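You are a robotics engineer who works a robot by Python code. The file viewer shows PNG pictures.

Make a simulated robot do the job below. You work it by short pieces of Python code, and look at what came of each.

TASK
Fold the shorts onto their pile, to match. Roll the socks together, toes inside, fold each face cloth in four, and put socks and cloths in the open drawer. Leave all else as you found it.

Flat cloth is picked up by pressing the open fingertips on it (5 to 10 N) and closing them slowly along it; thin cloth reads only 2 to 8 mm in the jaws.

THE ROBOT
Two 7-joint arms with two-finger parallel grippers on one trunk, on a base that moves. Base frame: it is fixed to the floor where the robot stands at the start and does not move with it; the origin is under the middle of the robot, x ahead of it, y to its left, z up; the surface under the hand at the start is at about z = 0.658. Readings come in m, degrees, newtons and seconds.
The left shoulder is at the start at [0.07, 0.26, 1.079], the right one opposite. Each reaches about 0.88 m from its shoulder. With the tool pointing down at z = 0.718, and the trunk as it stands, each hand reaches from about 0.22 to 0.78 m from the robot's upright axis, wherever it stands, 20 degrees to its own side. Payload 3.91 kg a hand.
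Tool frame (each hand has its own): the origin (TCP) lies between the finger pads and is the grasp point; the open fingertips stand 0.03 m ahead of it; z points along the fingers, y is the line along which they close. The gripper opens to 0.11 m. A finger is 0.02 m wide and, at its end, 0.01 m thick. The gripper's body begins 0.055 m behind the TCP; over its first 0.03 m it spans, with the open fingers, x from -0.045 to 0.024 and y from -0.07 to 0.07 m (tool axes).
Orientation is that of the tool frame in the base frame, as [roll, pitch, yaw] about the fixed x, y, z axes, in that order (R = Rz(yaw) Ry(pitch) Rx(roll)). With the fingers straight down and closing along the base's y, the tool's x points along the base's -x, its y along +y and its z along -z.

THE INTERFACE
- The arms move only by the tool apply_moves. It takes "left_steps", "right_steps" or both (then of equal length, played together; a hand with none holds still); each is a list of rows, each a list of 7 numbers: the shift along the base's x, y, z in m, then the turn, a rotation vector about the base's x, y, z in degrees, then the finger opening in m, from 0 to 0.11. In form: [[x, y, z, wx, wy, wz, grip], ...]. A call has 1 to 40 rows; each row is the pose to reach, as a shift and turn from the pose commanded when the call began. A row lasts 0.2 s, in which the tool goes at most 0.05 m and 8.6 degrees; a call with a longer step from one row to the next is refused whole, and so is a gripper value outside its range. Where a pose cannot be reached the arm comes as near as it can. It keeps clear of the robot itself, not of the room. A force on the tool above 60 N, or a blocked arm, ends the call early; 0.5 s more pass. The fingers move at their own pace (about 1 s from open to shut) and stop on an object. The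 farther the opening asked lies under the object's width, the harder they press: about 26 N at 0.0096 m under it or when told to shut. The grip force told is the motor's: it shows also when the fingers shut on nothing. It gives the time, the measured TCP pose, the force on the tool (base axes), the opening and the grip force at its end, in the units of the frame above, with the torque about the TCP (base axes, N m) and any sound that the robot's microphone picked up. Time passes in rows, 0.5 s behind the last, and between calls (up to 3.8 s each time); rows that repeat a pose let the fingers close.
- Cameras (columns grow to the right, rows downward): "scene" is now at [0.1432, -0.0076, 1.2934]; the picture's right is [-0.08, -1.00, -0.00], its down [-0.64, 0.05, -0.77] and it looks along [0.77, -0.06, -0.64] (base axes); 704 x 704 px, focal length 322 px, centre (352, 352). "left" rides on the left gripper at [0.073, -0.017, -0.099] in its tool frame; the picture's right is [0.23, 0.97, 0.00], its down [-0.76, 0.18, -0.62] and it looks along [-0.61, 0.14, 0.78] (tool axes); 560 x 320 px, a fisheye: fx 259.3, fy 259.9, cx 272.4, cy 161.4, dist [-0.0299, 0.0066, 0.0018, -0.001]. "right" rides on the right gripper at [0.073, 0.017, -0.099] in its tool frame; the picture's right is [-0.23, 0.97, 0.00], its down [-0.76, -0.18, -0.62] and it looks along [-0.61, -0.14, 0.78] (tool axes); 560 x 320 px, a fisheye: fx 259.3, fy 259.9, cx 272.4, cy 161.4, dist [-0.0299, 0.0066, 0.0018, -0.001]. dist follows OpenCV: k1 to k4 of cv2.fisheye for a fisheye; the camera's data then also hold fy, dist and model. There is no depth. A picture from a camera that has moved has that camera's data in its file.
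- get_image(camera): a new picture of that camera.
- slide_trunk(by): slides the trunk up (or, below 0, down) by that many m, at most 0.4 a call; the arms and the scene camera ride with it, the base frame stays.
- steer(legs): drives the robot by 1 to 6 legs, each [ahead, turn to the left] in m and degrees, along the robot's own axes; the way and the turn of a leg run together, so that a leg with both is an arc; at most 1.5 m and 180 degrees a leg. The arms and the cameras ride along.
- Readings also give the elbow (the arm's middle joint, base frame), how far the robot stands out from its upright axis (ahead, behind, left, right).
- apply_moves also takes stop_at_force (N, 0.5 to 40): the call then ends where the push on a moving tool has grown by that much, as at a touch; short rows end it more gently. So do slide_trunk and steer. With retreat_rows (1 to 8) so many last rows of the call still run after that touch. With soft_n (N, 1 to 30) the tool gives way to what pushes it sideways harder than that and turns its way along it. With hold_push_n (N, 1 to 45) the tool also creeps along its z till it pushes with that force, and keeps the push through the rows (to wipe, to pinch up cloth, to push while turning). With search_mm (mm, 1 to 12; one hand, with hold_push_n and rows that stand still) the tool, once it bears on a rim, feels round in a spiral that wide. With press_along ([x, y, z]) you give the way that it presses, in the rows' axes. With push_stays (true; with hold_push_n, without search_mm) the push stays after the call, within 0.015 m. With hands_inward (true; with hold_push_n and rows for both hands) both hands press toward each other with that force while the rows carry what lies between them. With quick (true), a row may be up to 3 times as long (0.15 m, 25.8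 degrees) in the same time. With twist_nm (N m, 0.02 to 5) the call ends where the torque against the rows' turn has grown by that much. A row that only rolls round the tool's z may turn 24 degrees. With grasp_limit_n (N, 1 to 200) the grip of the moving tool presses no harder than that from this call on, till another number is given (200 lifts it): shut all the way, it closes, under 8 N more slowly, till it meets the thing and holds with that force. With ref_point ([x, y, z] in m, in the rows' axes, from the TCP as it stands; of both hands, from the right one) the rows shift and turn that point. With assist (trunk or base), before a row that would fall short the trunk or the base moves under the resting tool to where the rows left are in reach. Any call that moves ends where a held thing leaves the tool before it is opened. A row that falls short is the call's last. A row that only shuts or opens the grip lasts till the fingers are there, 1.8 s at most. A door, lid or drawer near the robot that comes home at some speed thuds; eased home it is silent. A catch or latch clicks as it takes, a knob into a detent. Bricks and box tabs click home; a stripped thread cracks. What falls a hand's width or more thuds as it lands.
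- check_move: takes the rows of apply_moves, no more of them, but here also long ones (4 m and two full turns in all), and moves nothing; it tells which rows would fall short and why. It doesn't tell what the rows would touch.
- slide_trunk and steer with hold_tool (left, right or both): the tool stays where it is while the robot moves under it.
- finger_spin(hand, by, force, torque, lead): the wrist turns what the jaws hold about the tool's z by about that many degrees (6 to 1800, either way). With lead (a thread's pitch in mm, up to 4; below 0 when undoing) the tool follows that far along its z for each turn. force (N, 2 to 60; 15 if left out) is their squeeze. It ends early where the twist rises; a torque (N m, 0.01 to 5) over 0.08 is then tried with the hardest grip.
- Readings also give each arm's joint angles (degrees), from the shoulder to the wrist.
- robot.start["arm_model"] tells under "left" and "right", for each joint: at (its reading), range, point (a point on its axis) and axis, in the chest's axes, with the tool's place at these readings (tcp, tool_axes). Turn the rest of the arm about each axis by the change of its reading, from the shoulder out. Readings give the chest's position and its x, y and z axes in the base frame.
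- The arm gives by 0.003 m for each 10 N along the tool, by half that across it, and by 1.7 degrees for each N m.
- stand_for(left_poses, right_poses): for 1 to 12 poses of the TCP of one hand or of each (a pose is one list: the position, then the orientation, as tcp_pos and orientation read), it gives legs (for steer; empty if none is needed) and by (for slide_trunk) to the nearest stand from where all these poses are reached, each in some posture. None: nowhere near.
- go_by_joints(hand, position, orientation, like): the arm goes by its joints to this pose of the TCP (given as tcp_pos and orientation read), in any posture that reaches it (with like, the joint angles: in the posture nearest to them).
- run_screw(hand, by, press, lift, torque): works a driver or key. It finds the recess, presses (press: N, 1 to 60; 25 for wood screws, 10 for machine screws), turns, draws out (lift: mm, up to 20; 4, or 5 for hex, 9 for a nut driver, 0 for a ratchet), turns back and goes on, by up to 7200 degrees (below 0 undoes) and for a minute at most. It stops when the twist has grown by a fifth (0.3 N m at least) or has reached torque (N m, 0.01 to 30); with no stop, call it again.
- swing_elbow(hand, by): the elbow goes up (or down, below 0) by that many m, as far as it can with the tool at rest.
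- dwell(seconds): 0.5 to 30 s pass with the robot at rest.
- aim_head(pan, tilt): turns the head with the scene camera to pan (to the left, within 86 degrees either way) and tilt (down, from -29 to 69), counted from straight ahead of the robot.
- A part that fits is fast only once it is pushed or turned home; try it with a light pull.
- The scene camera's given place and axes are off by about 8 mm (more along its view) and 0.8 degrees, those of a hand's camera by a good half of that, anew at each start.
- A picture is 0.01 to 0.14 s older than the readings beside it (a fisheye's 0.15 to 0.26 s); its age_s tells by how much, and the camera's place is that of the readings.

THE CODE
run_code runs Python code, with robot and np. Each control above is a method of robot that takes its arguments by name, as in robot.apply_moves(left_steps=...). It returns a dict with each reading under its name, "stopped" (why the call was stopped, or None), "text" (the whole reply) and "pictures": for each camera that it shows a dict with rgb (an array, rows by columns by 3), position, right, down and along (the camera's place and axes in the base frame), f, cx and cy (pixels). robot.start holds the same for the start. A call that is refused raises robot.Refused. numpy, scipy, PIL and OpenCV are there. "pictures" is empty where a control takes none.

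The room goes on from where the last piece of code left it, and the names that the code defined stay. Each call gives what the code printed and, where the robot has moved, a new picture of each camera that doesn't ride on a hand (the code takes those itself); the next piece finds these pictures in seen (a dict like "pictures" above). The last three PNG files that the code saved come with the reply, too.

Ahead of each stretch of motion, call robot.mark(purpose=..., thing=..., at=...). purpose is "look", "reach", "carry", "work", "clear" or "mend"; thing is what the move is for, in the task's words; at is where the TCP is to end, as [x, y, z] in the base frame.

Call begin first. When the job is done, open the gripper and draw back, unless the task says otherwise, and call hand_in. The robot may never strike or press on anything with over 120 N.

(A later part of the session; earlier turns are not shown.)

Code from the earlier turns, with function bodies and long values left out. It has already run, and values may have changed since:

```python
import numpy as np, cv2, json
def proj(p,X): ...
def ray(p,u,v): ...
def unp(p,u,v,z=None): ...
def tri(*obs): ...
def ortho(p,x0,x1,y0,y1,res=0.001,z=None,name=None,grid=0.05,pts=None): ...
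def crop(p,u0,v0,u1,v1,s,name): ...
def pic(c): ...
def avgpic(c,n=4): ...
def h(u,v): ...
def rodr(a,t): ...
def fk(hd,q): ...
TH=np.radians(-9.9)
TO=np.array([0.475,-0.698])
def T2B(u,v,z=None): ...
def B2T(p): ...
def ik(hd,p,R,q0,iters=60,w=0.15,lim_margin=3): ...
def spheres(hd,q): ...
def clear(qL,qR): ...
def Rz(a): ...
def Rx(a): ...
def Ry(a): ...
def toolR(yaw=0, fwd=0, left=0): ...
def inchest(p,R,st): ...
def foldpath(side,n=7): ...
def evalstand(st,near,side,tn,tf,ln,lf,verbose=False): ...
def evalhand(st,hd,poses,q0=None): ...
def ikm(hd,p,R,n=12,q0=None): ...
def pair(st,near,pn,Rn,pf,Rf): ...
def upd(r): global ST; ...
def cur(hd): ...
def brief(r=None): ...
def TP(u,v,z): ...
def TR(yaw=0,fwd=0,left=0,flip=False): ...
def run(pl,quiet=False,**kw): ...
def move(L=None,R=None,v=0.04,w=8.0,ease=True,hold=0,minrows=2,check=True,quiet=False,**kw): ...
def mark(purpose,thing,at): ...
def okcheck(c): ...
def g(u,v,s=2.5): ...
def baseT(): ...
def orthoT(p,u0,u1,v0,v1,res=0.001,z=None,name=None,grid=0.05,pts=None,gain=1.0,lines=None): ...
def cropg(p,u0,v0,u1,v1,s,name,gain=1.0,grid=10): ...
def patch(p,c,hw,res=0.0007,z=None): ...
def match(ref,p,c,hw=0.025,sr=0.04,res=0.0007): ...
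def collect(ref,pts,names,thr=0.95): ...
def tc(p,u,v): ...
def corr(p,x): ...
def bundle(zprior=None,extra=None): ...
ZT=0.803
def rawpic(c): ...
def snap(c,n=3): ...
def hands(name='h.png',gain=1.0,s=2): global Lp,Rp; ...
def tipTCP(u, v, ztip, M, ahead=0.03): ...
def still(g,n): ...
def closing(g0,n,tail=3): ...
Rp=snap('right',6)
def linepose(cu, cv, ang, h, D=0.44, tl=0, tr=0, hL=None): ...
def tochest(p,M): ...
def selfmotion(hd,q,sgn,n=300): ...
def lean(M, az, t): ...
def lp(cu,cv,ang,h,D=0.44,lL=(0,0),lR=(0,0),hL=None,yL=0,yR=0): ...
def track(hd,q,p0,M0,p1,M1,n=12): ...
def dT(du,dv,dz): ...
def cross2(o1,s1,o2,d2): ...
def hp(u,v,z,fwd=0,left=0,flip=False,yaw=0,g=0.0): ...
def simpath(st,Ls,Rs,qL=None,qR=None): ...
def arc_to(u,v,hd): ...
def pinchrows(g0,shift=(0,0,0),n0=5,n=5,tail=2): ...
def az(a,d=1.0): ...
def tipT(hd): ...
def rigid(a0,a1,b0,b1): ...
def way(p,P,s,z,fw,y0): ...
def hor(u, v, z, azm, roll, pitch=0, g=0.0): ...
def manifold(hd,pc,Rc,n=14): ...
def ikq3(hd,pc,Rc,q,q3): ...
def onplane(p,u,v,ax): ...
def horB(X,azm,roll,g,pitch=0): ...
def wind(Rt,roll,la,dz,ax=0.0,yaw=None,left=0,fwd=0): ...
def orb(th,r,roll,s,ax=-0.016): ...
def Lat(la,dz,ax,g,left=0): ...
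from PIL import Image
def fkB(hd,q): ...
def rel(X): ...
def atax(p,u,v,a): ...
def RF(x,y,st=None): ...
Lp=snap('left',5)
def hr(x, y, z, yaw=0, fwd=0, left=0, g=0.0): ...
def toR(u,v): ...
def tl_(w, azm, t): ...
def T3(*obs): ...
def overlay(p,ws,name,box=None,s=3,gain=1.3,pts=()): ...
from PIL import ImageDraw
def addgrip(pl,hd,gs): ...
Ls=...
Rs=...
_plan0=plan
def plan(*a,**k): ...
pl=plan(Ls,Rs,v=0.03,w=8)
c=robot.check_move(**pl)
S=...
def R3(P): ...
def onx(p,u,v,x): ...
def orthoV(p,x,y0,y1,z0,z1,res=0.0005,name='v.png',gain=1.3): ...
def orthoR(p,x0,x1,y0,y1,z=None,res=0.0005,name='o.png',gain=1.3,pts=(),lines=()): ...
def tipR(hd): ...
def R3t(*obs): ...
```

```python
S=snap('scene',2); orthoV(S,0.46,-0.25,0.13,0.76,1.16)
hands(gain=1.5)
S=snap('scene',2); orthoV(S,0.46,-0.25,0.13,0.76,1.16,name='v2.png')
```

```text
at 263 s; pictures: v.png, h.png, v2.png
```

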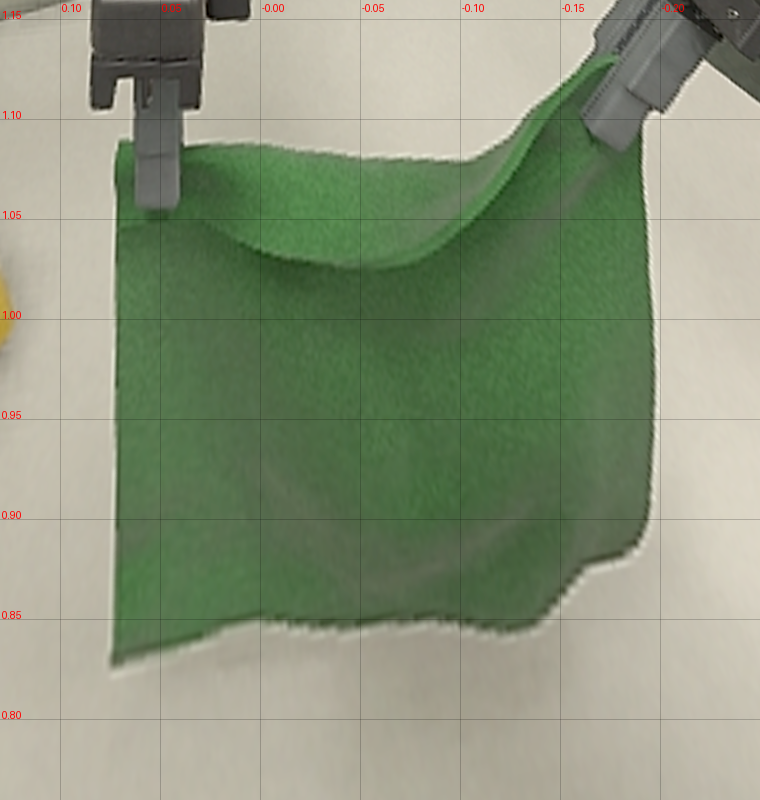

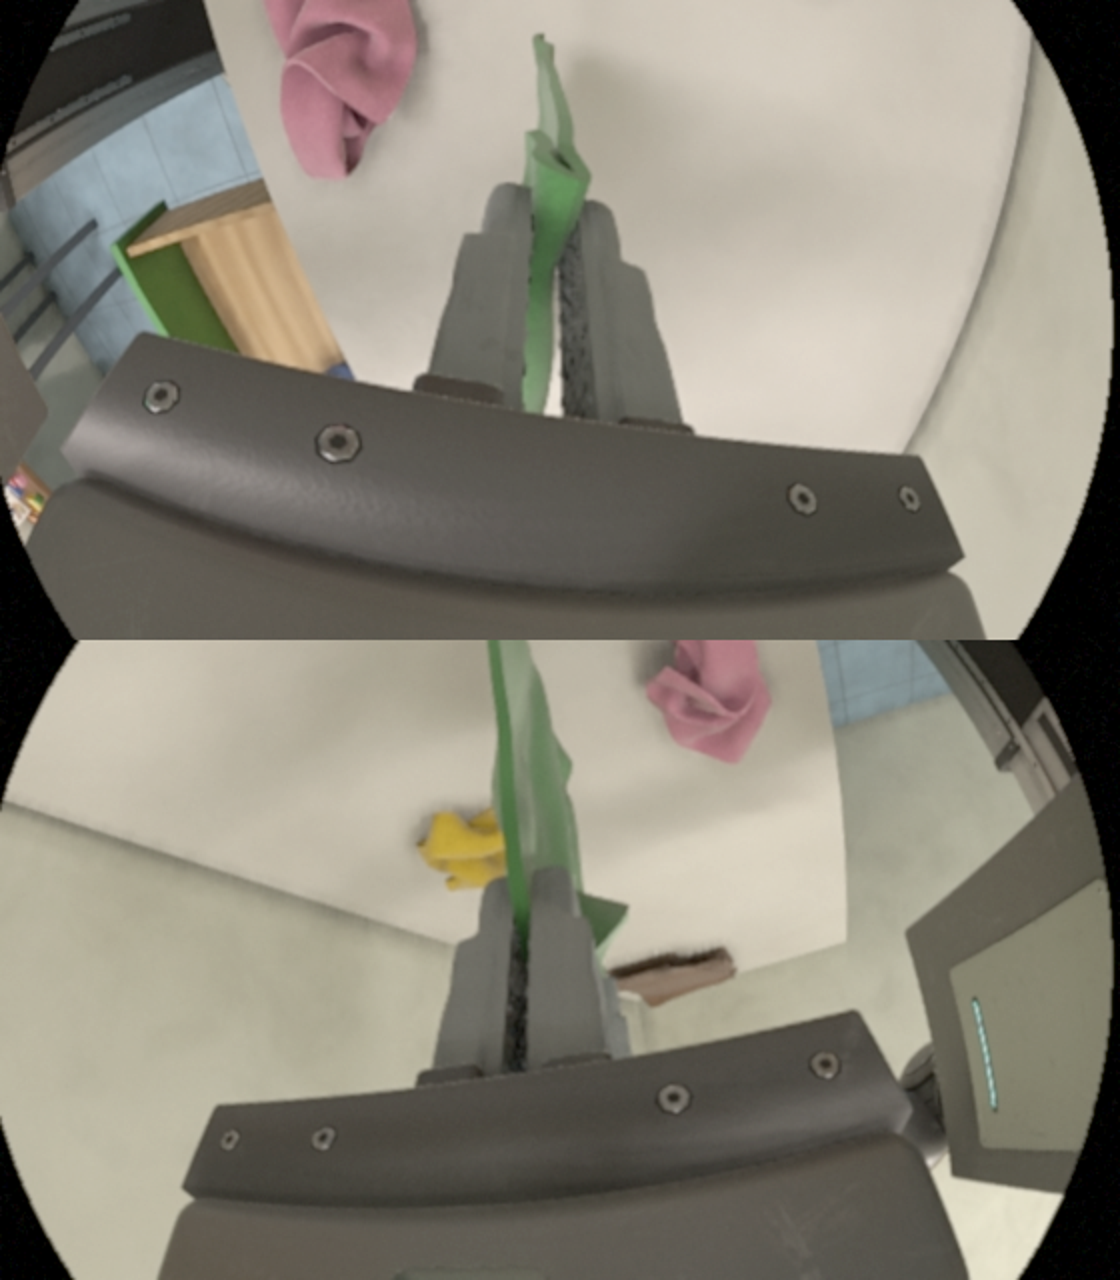

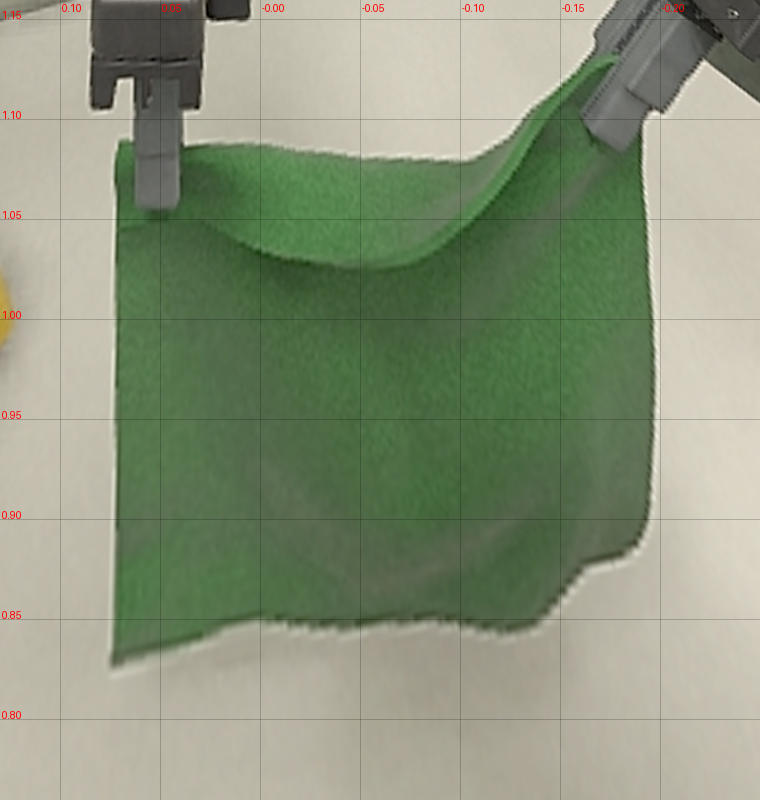

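```python
def both(x,z,yl=0.052,yr=-0.172,dz=0.022,dx=0.0,fr=-35,tL=0,tR=0):
    return hr(x,yl,z,yaw=90,left=-tL),hr(x+dx,yr,z+dz,yaw=-90,fwd=fr,left=tR)
W=[both(0.455,1.04),both(0.485,1.018),both(0.535,0.985),both(0.575,0.95),both(0.60,0.92)]
mark('work','green face cloth',W[-1][1][0])
move(L=[w[0] for w in W],R=[w[1] for w in W],v=0.022)
hands(gain=1.3)
S=snap('scene'); orthoR(S,0.33,0.75,-0.3,0.16)
```

```text
t 266.3 stopped: None | base T [-0.172  0.791] -23.1 chest z 1.2282 out [0.66, 0.28, 0.32, 0.54]
  left T [0.4001 0.6036 0.9496] [-179.9, 0.0, 57.1] F [0.0, -0.3, 0.2] w 0.0095 gf 25.0 q [103, -3, -123, 68, -63, 24, 73] elb [0.32 0.82 1.3 ]
  right T [0.3064 0.3821 0.9665] [179.8, 34.7, -123.1] F [0.1, 0.2, 0.2] w 0.0032 gf 17.0 q [85, 37, -87, 80, -64, 21, 47] elb [0.01 0.21 1.2 ]
  > left joints allow a turn about the tool's z of: [260.0, -110.0]
  > right joints allow a turn about the tool's z of: [130.0, -240.0]
at 267 s; pictures: scene, h.png, o.png
```

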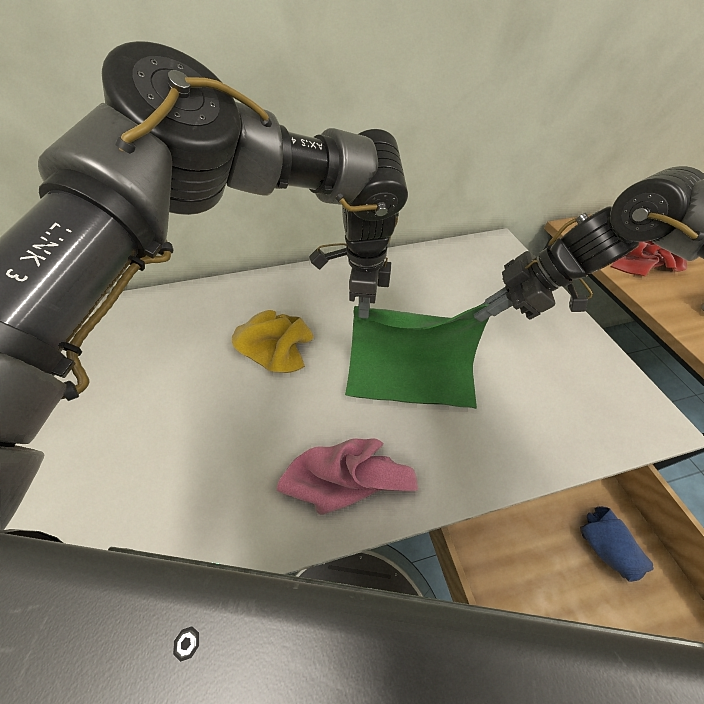

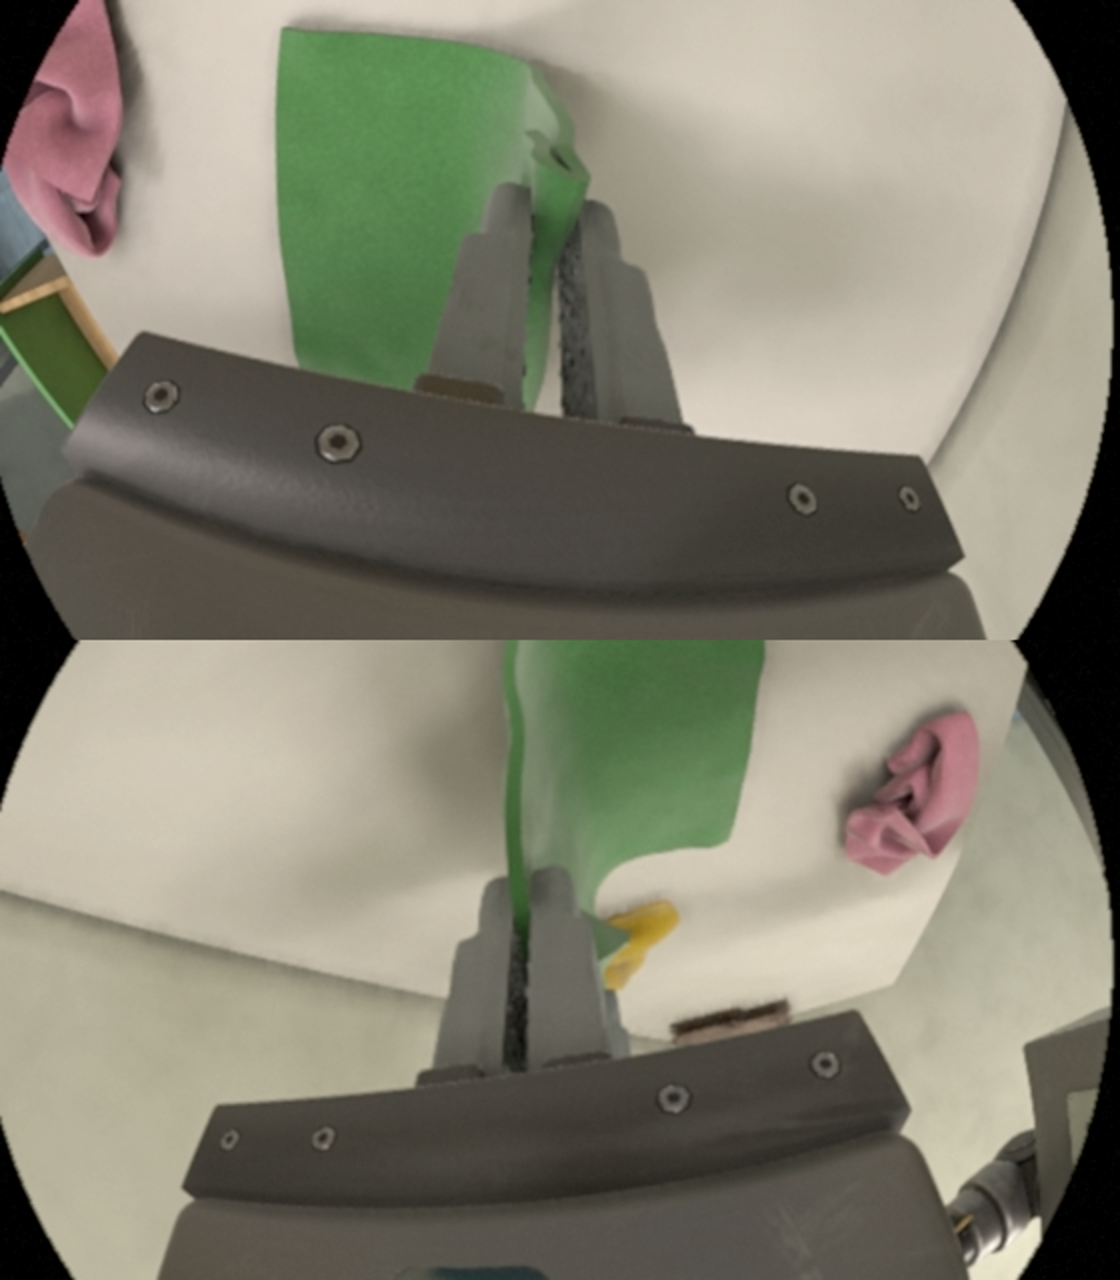

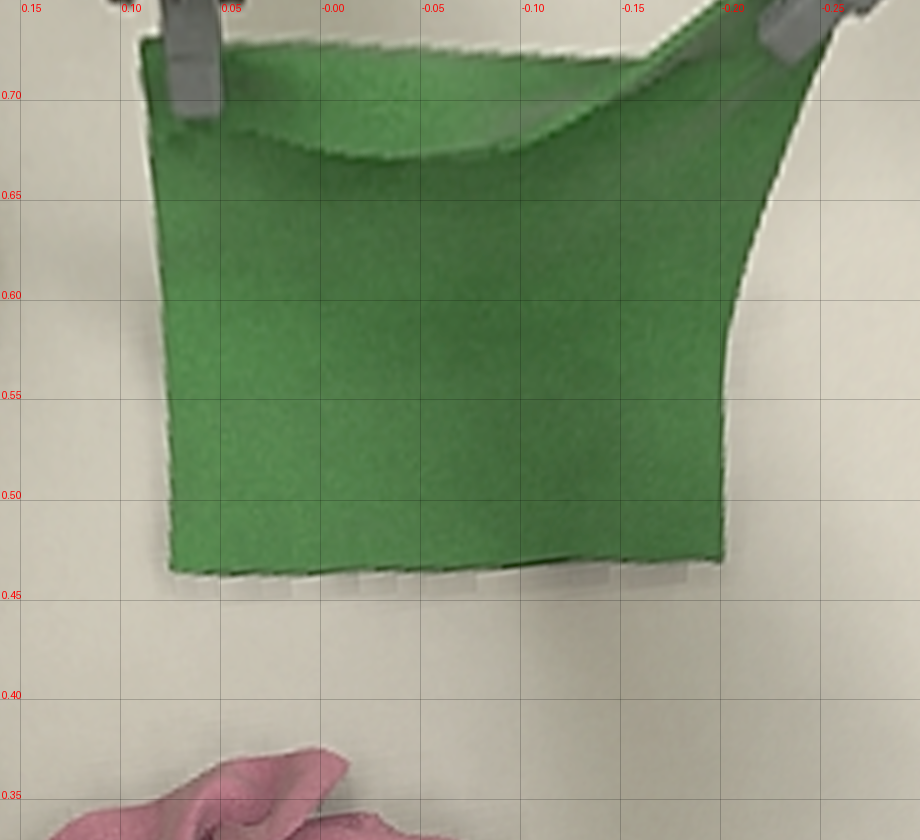

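```python
W=[both(0.578,0.905,dz=0.018,dx=-0.008,tR=8),both(0.548,0.883,dz=0.012,dx=-0.015,tR=16,yr=-0.174),both(0.524,0.858,dz=0.006,dx=-0.021,tR=24,yr=-0.175),both(0.522,0.832,dz=0.0,dx=-0.02,tR=28,yr=-0.175)]
w=W[-1][1]; print('cam',R3(w[0]+w[1]@np.array([0.085,0.02,-0.099])), [R3(w[0]+w[1]@np.array([x,y,-0.055]))[2].round(3) for x in(-0.045,0.024) for y in(-.07,.07)])
mark('work','green face cloth',w[0])
move(L=[w[0] for w in W],R=[w[1] for w in W],v=0.016)
hands(gain=1.3)
S=snap('scene'); orthoR(S,0.40,0.72,-0.28,0.14,z=0.81,res=0.0004)
```

```text
cam [ 0.45762032 -0.31861928  0.87286496] [np.float64(0.949), np.float64(0.883), np.float64(0.914), np.float64(0.848)]
t 270.1 stopped: None | base T [-0.172  0.791] -23.1 chest z 1.2283 out [0.58, 0.28, 0.33, 0.62]
  left T [0.3288 0.6337 0.8622] [-179.9, 0.0, 57.1] F [-0.2, -0.5, 0.3] w 0.0098 gf 24.5 q [95, 1, -122, 85, -58, 8, 85] elb [0.33 0.84 1.25]
  right T [0.2036 0.4222 0.8543] [-146.9, 30.4, -104.5] F [0.7, 0.5, 0.6] w 0.0032 gf 18.1 q [59, 55, -88, 115, -29, -19, 29] elb [-0.13  0.18  1.1 ]
  > left joints allow a turn about the tool's z of: [270.0, -100.0]
  > right joints allow a turn about the tool's z of: [140.0, -200.0]
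at 270 s; pictures: scene, h.png, o.png
```

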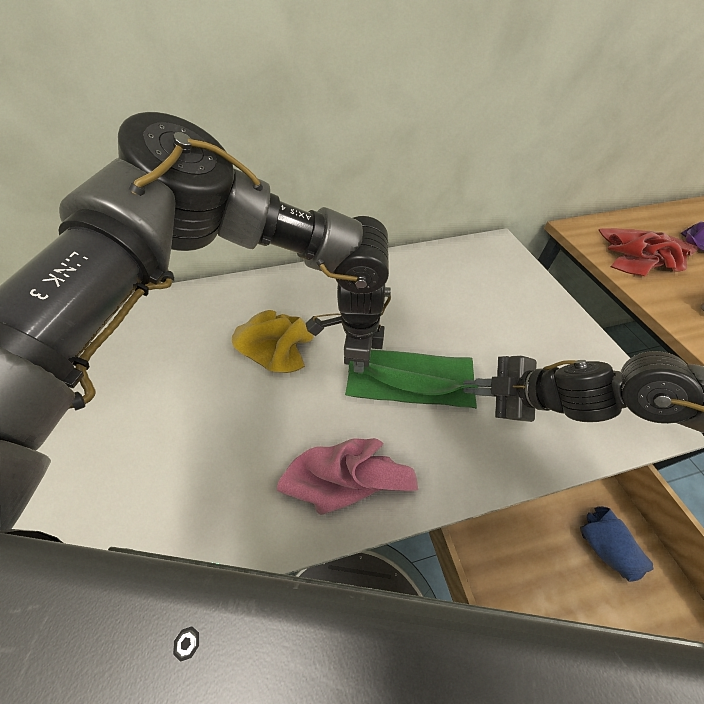

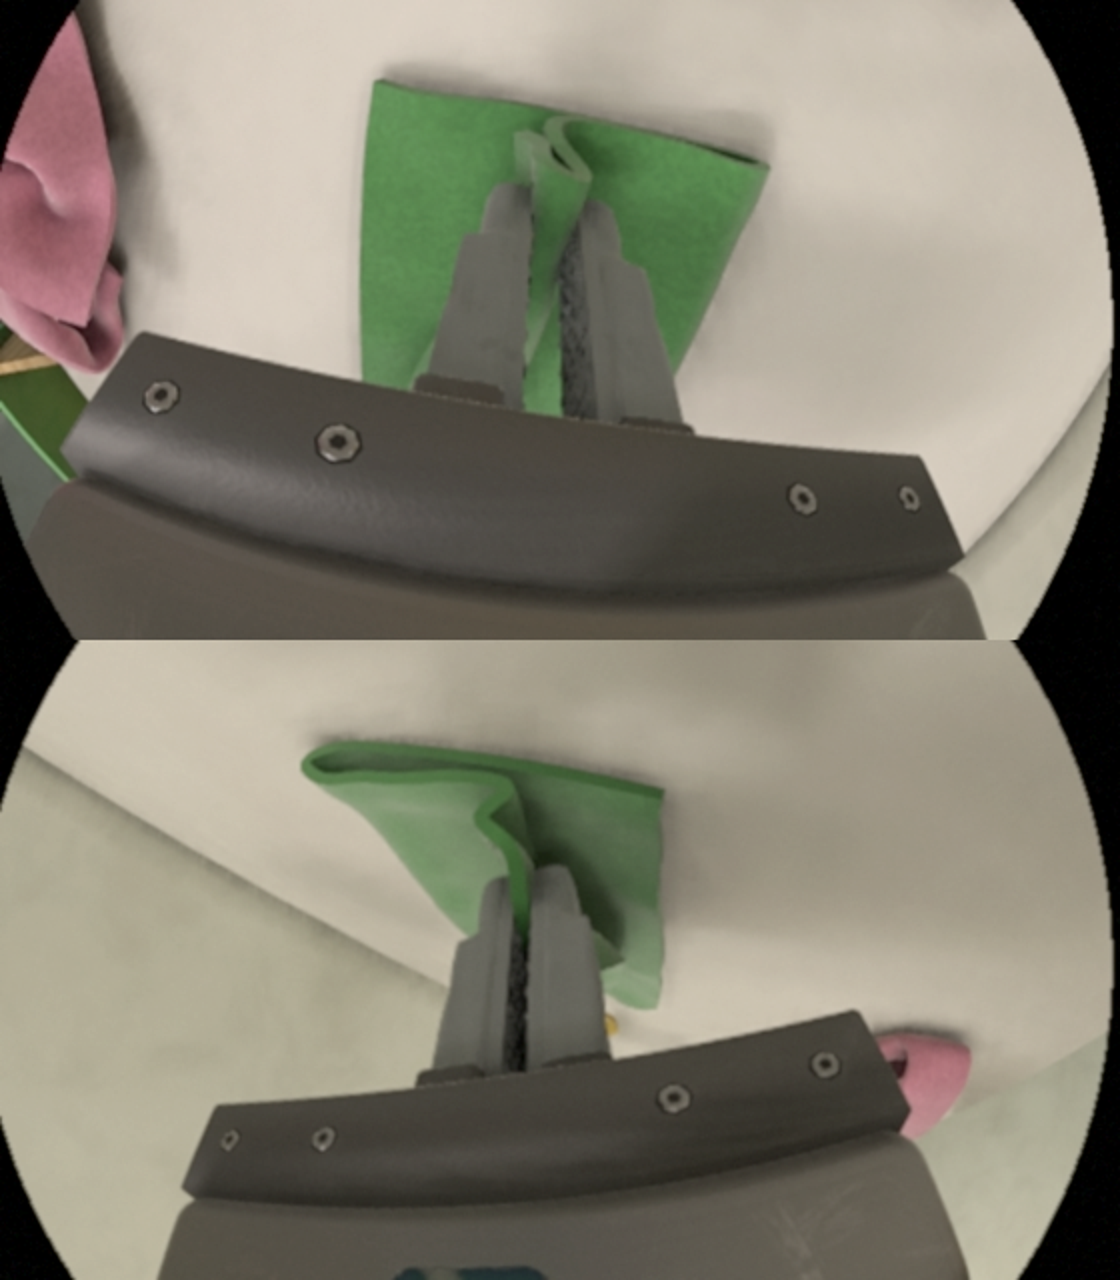

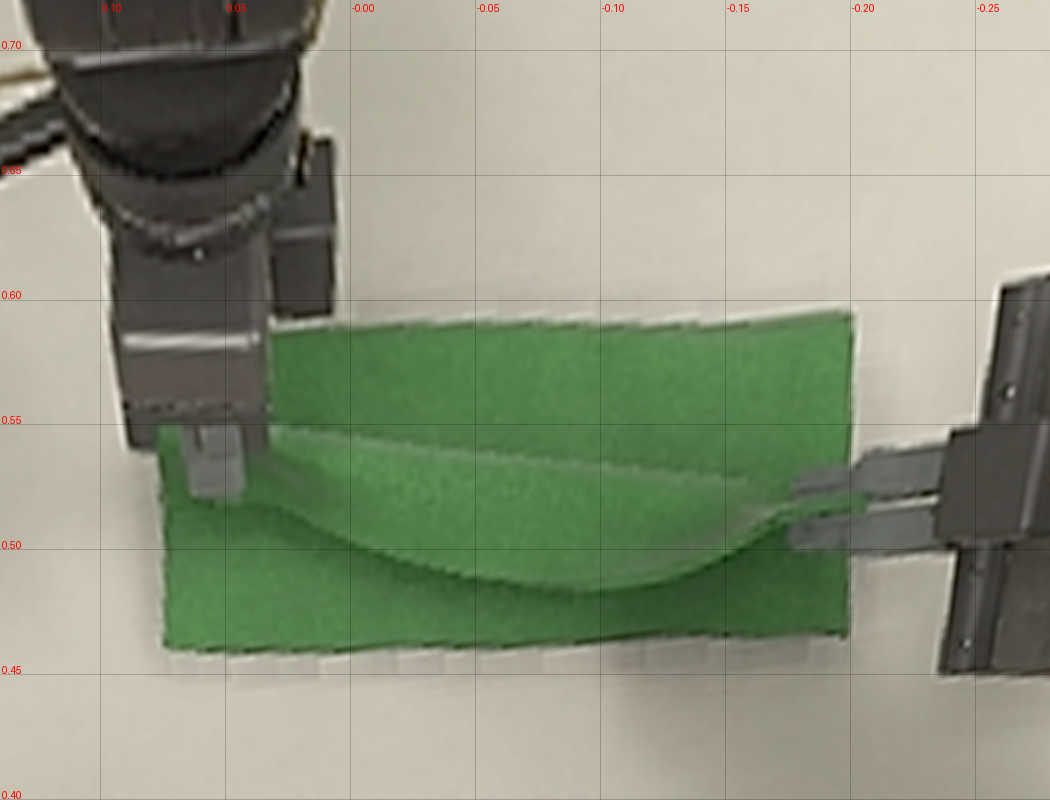

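```python
for p,a,z in [(Lp,(376,81),0.805),(Lp,(768,165),0.81),(Lp,(550,122),0.812),(Rp,(664,792-640),0.805),(Rp,(302,766-640),0.81),(Rp,(512,778-640),0.81)]:
    print(R3(unp(p,*h(*a),z)).round(4))
print(tipR('left'),tipR('right'))
cropg(Lp,230,40,330,120,10,'l.png',gain=1.4,grid=0)
```

```text
[0.463  0.0763 0.805 ]
[0.5889 0.0807 0.81  ]
[0.5178 0.0749 0.812 ]
[ 0.4681 -0.2073  0.805 ]
[ 0.5979 -0.1959  0.81  ]
[ 0.5084 -0.2064  0.81  ]
[0.5222 0.0517 0.8322] [ 0.5017 -0.1746  0.8326]
at 270 s; pictures: l.png
```

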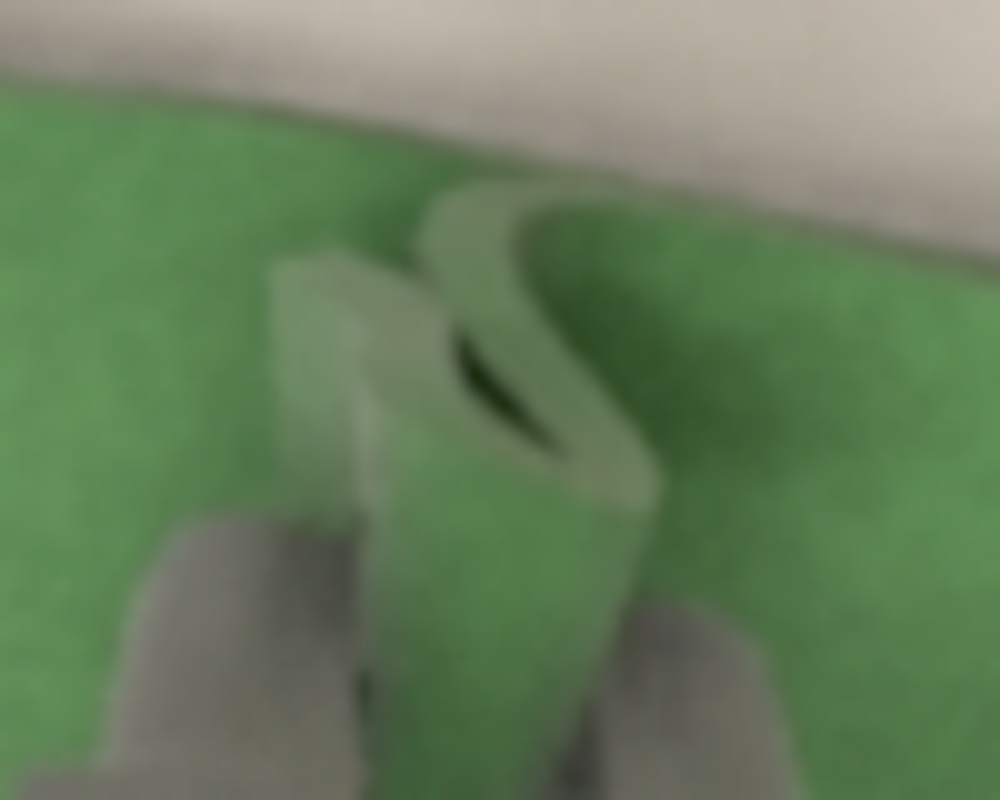

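```python
def two(xl,zl,xr,zr,tR=0,yl=0.053,yr=-0.175,fr=-35):
    return hr(xl,yl,zl,yaw=90),hr(xr,yr,zr,yaw=-90,fwd=fr,left=tR)
W=[two(0.55,0.872,0.54,0.885,22),two(0.59,0.898,0.59,0.915,12),two(0.626,0.891,0.63,0.913,8)]
mark('mend','green face cloth',W[-1][1][0])
move(L=[w[0] for w in W],R=[w[1] for w in W],v=0.022)
hands(gain=1.3)
```

```text
t 273.3 stopped: None | base T [-0.172  0.791] -23.1 chest z 1.2275 out [0.68, 0.28, 0.32, 0.54]
  left T [0.4244 0.5945 0.9213] [179.7, -0.1, 56.6] F [-0.2, -0.6, 0.2] w 0.0098 gf 24.8 q [99, -6, -128, 57, -60, 27, 68] elb [0.31 0.8  1.27]
  right T [0.3294 0.3683 0.9372] [-170.0, 34.4, -117.5] F [0.3, 0.5, 0.3] w 0.0032 gf 17.6 q [81, 37, -87, 79, -57, 15, 41] elb [0.   0.21 1.18]
  > left joints allow a turn about the tool's z of: [250.0, -120.0]
  > right joints allow a turn about the tool's z of: [140.0, -240.0]
at 273 s; pictures: scene, h.png
```

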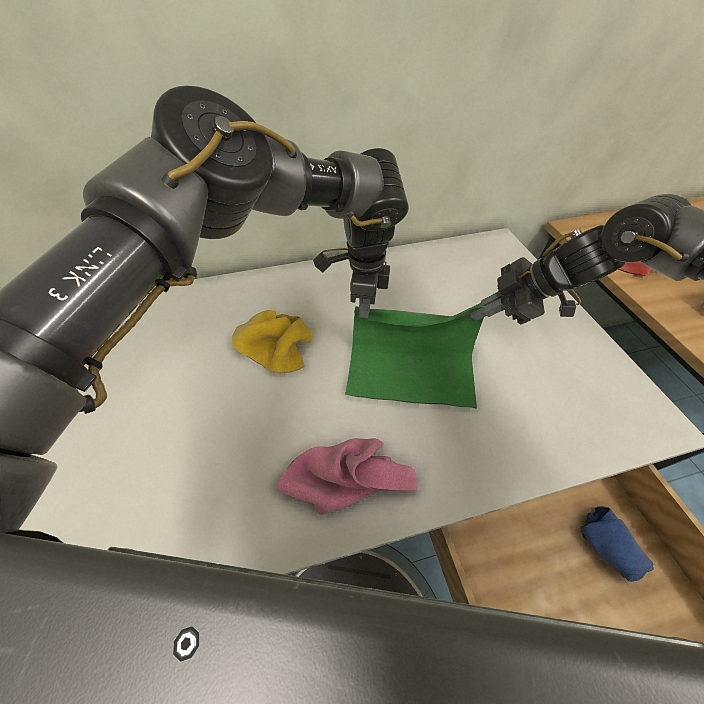

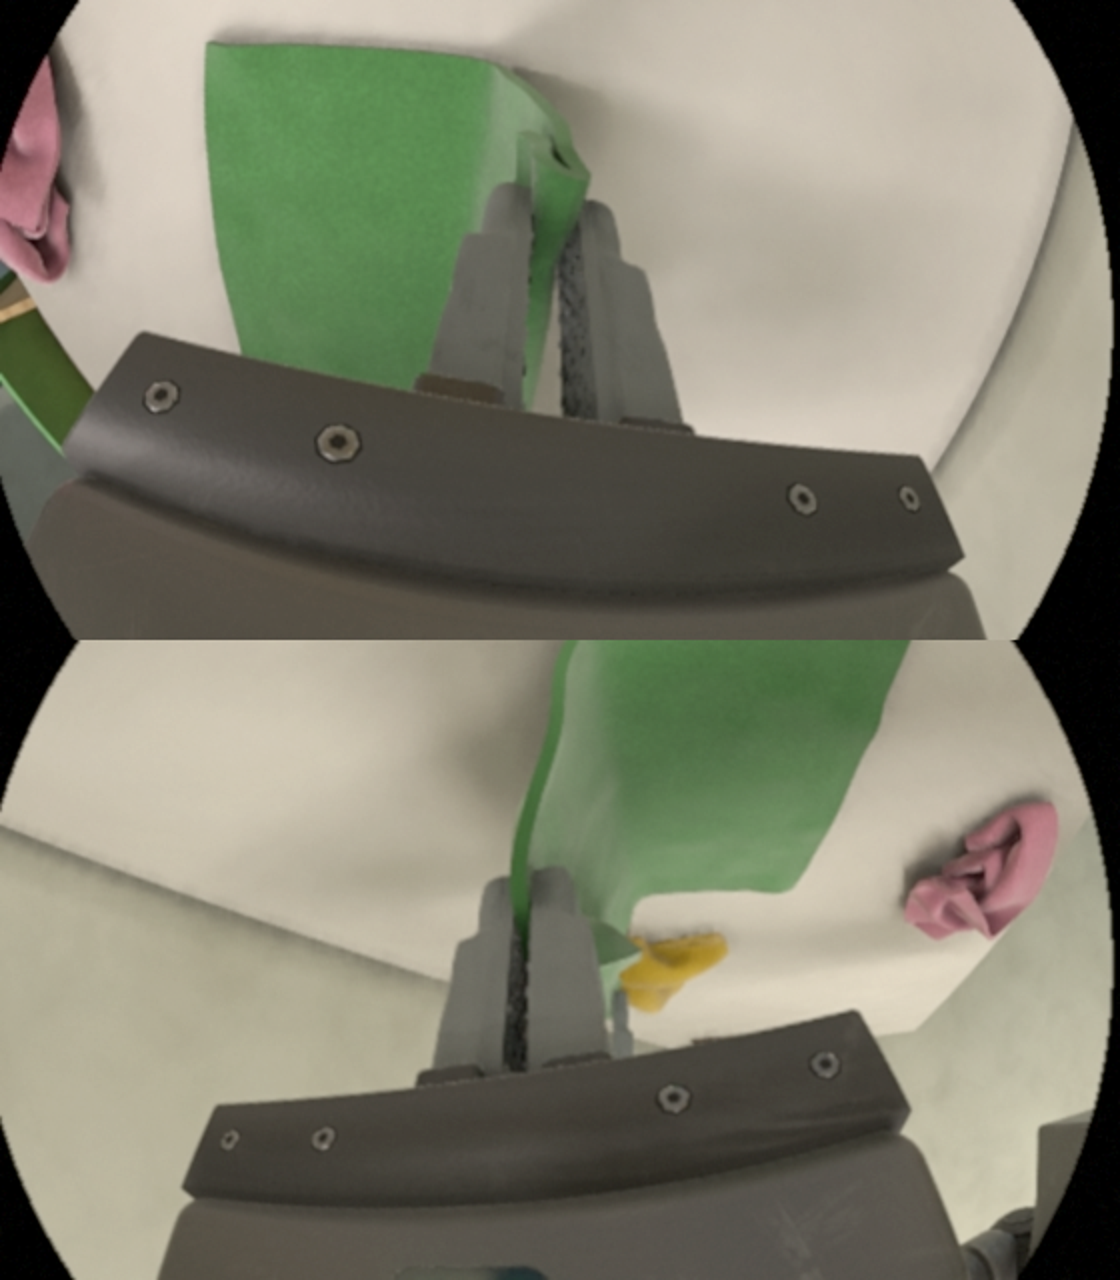

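```python
W=[two(0.615,0.879,0.617,0.903,10),two(0.582,0.877,0.575,0.9,16),two(0.547,0.864,0.535,0.878,23),two(0.523,0.842,0.506,0.848,28),two(0.521,0.829,0.501,0.83,30)]
mark('work','green face cloth',W[-1][1][0])
move(L=[w[0] for w in W],R=[w[1] for w in W],v=0.018)
hands(gain=1.3)
S=snap('scene'); orthoR(S,0.40,0.72,-0.28,0.14,z=0.81,res=0.0004)
```

```text
t 276.1 stopped: None | base T [-0.172  0.791] -23.1 chest z 1.2279 out [0.58, 0.28, 0.33, 0.62]
  left T [0.3279 0.6349 0.859 ] [-179.8, 0.0, 57.1] F [-0.1, -0.6, 0.3] w 0.0098 gf 25.3 q [94, 2, -120, 85, -60, 6, 84] elb [0.34 0.84 1.24]
  right T [0.2017 0.4218 0.8508] [-145.4, 30.2, -103.6] F [0.7, 0.7, 0.4] w 0.0032 gf 17.3 q [58, 55, -87, 116, -27, -19, 27] elb [-0.13  0.18  1.1 ]
  > left joints allow a turn about the tool's z of: [270.0, -100.0]
  > right joints allow a turn about the tool's z of: [150.0, -200.0]
at 276 s; pictures: scene, h.png, o.png
```

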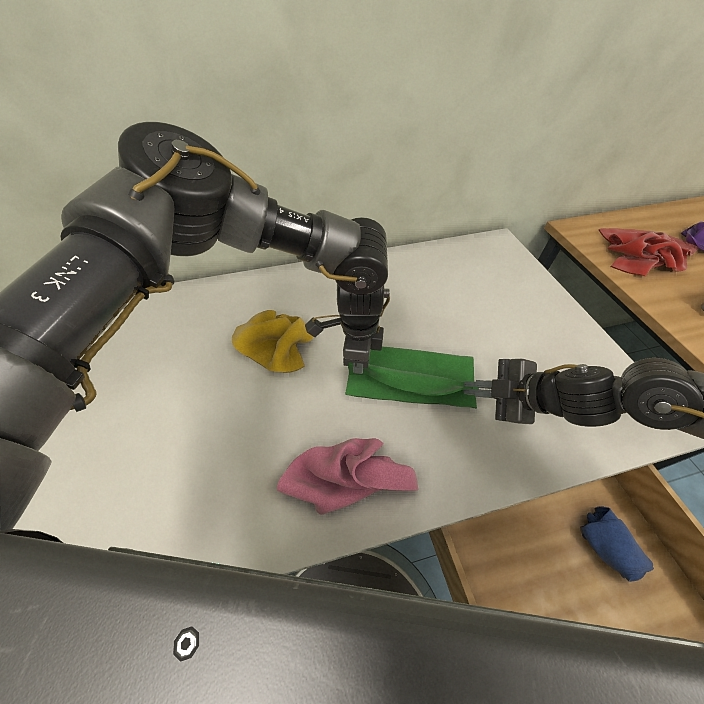

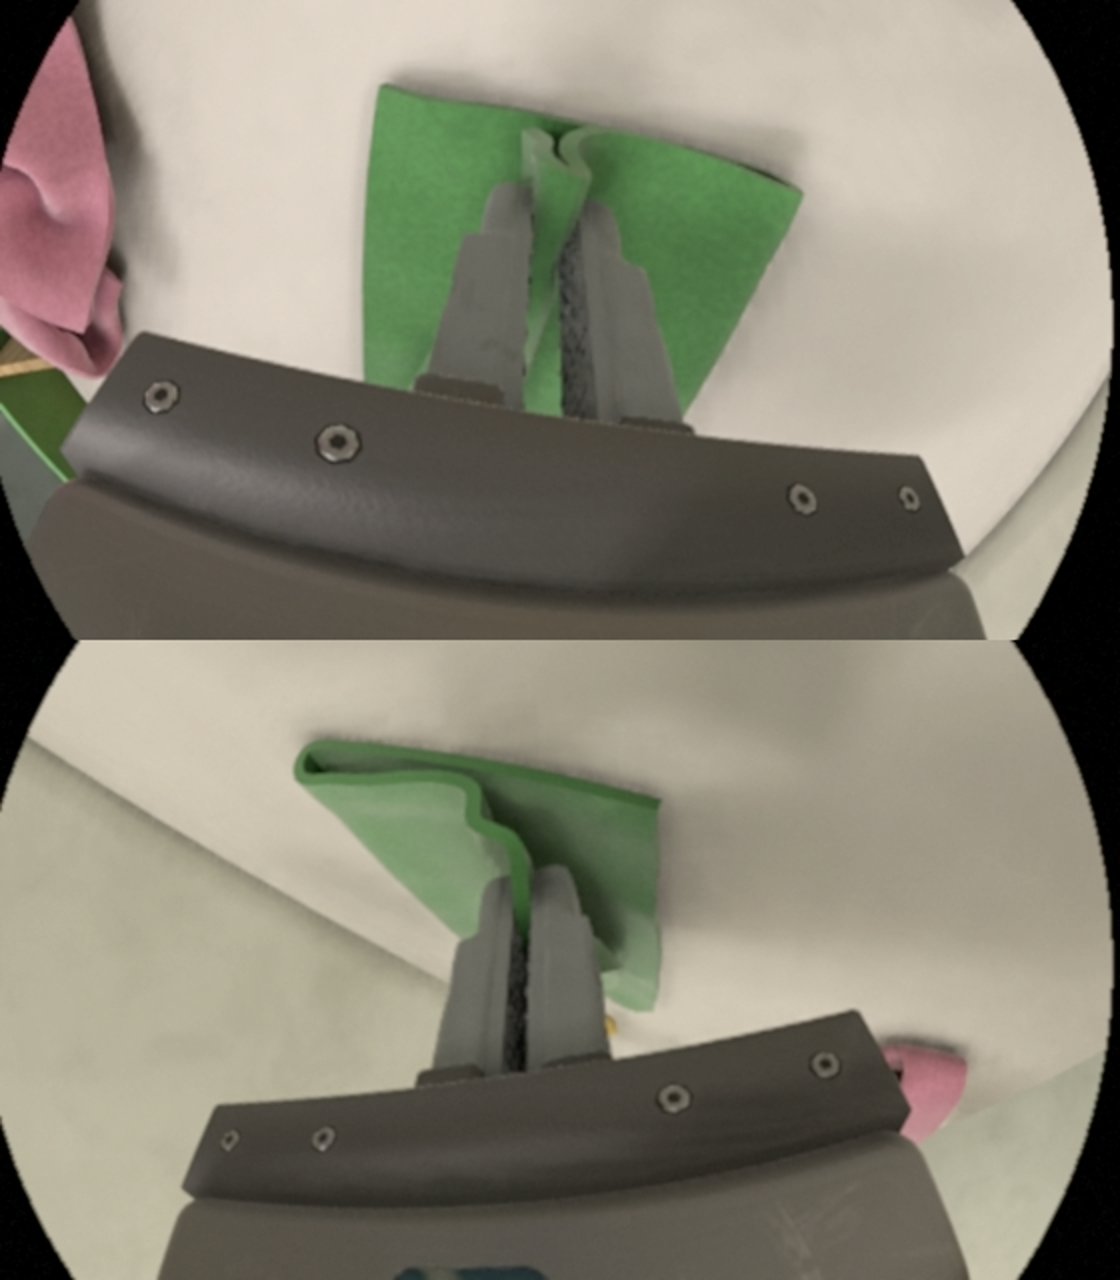

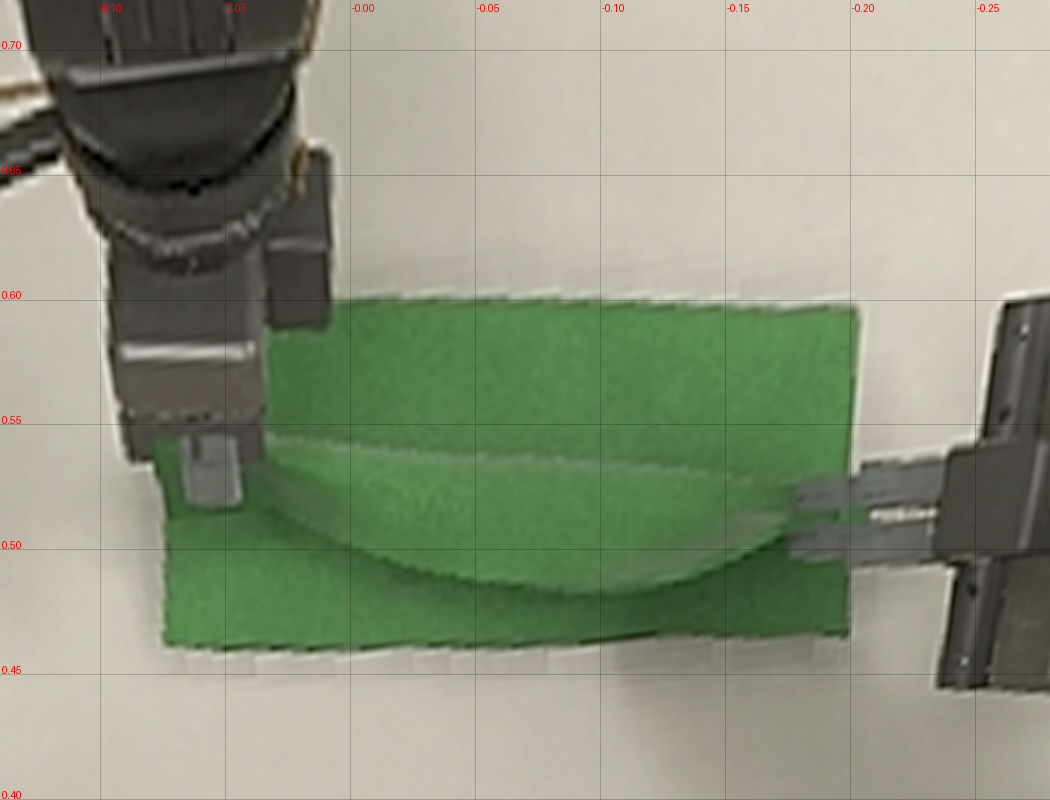

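```python
pR,MR=cur('right')
Ls=[hr(0.514,0.053,0.831,yaw=90,g=0.035),hr(0.505,0.055,0.845,yaw=90,g=0.06),hr(0.50,0.085,0.90,yaw=85,g=0.06)]
dR=lambda x,y,z: TP(*RF(x,y),z)-TP(*RF(0,0),0)
Rs=[(pR+dR(-0.006,-0.003,0.002),MR,0.022),(pR+dR(-0.014,-0.022,0.014),MR,0.03),(pR+dR(-0.025,-0.065,0.06),MR,0.035)]
mark('clear','green face cloth',Rs[-1][0])
move(L=Ls,R=Rs,v=0.012,ease=False)
hands(gain=1.3)
S=snap('scene'); orthoR(S,0.40,0.72,-0.28,0.14,z=0.81,res=0.0004)
```

```text
t 278.2 stopped: None | base T [-0.172  0.791] -23.1 chest z 1.2295 out [0.56, 0.28, 0.36, 0.67]
  left T [0.3217 0.674  0.9299] [180.0, 0.1, 52.2] F [0.3, -0.5, 0.1] w 0.0598 gf 0.1 q [102, 9, -117, 99, -63, 8, 84] elb [0.35 0.89 1.3 ]
  right T [0.1537 0.3724 0.9112] [-145.0, 30.1, -103.6] F [0.1, 0.2, 0.4] w 0.0343 gf 0.0 q [62, 68, -84, 124, -32, -13, 30] elb [-0.2   0.15  1.15]
  > left joints allow a turn about the tool's z of: [260.0, -90.0]
  > right joints allow a turn about the tool's z of: [140.0, -200.0]
at 278 s; pictures: scene, h.png, o.png
```

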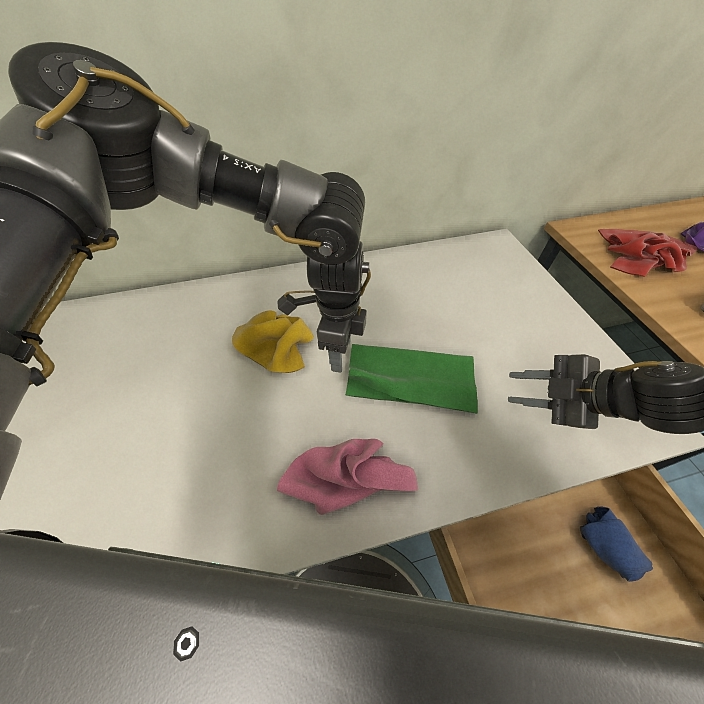

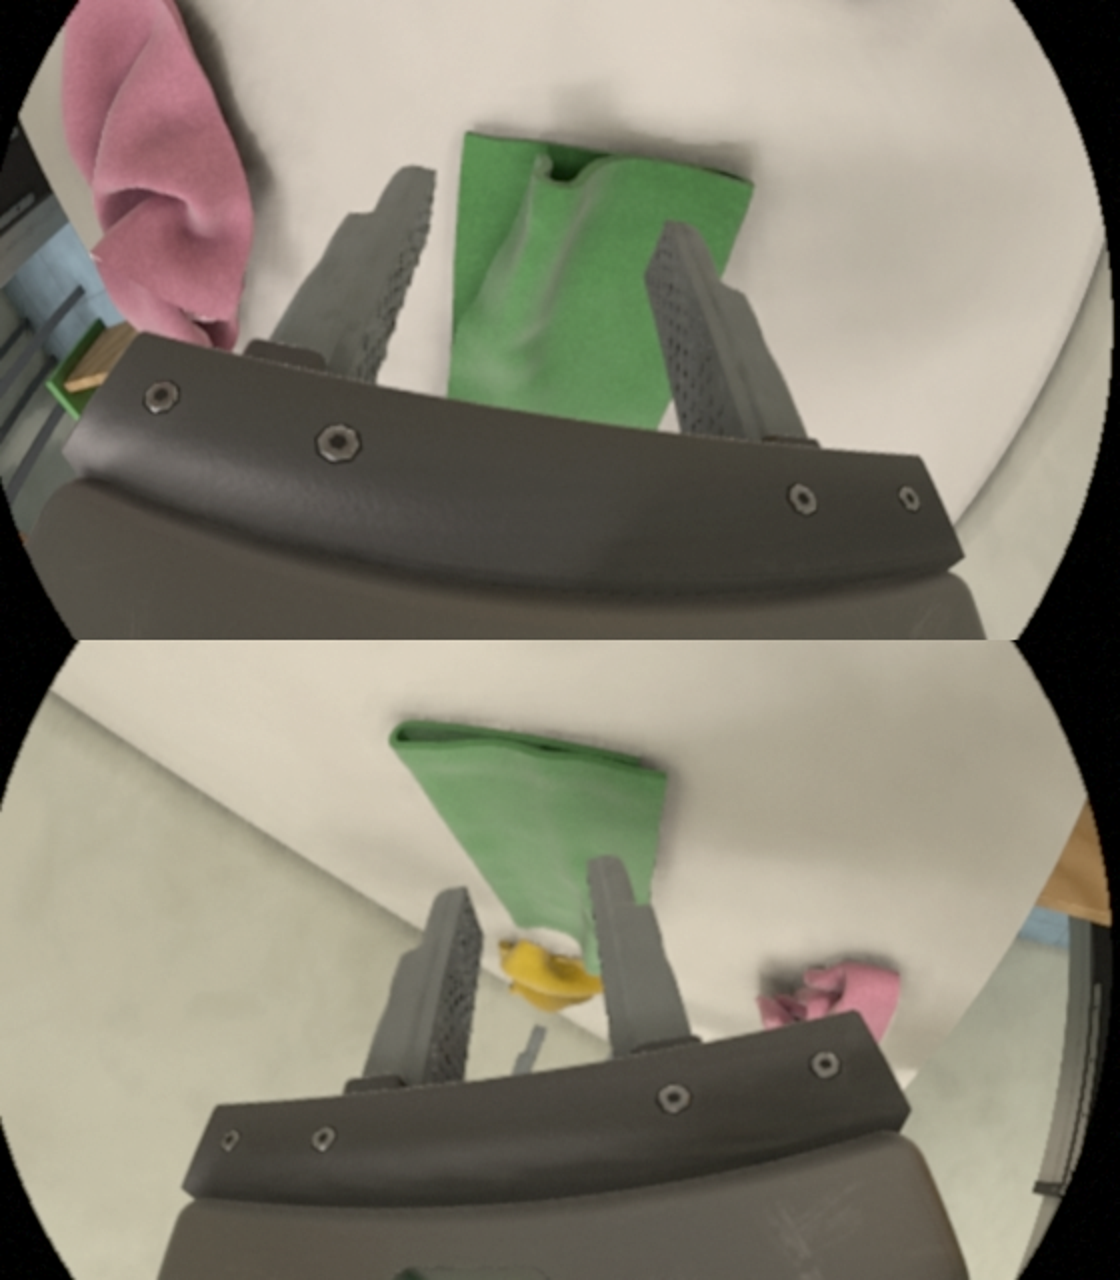

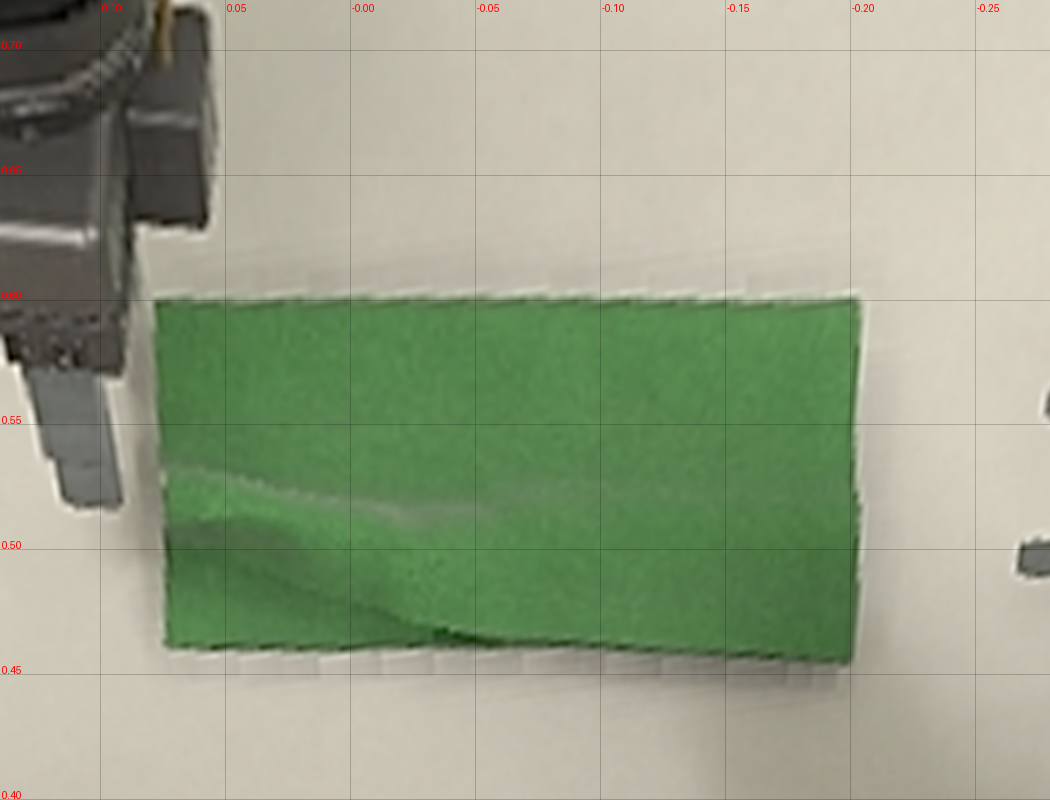

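```python
Ls=[hr(0.50,0.18,0.94,yaw=65,g=0.05),hr(0.52,0.26,0.96,yaw=40,g=0.05)]
Rs=[hr(0.51,-0.17,0.90,yaw=-50,fwd=-12,left=12,g=0.055),hr(0.531,-0.063,0.85,yaw=0,g=0.07)]
mark('reach','green face cloth',hr(0.531,-0.063,0.81)[0])
move(L=Ls,R=Rs)
hands(gain=1.3)
orthoR(Rp,0.42,0.64,-0.24,0.12,z=0.81,res=0.0004,pts=[(0.531,-0.063)])
```

```text
t 281.6 stopped: None | base T [-0.172  0.791] -23.1 chest z 1.2283 out [0.63, 0.28, 0.51, 0.34]
  left T [0.4088 0.8259 0.9898] [-179.9, -0.2, 7.0] F [-0.1, -0.4, 0.2] w 0.0508 gf 0.0 q [114, 30, -126, 106, -62, 14, 22] elb [0.35 1.04 1.35]
  right T [0.2916 0.5243 0.8795] [179.9, -0.1, -33.0] F [0.1, 0.0, 0.3] w 0.07 gf 0.0 q [92, 6, -112, 85, -68, 4, -10] elb [0.14 0.37 1.23]
  > left joints allow a turn about the tool's z of: [200.0, -150.0]
  > right joints allow a turn about the tool's z of: [180.0, -180.0]
at 282 s; pictures: scene, h.png, o.png
```

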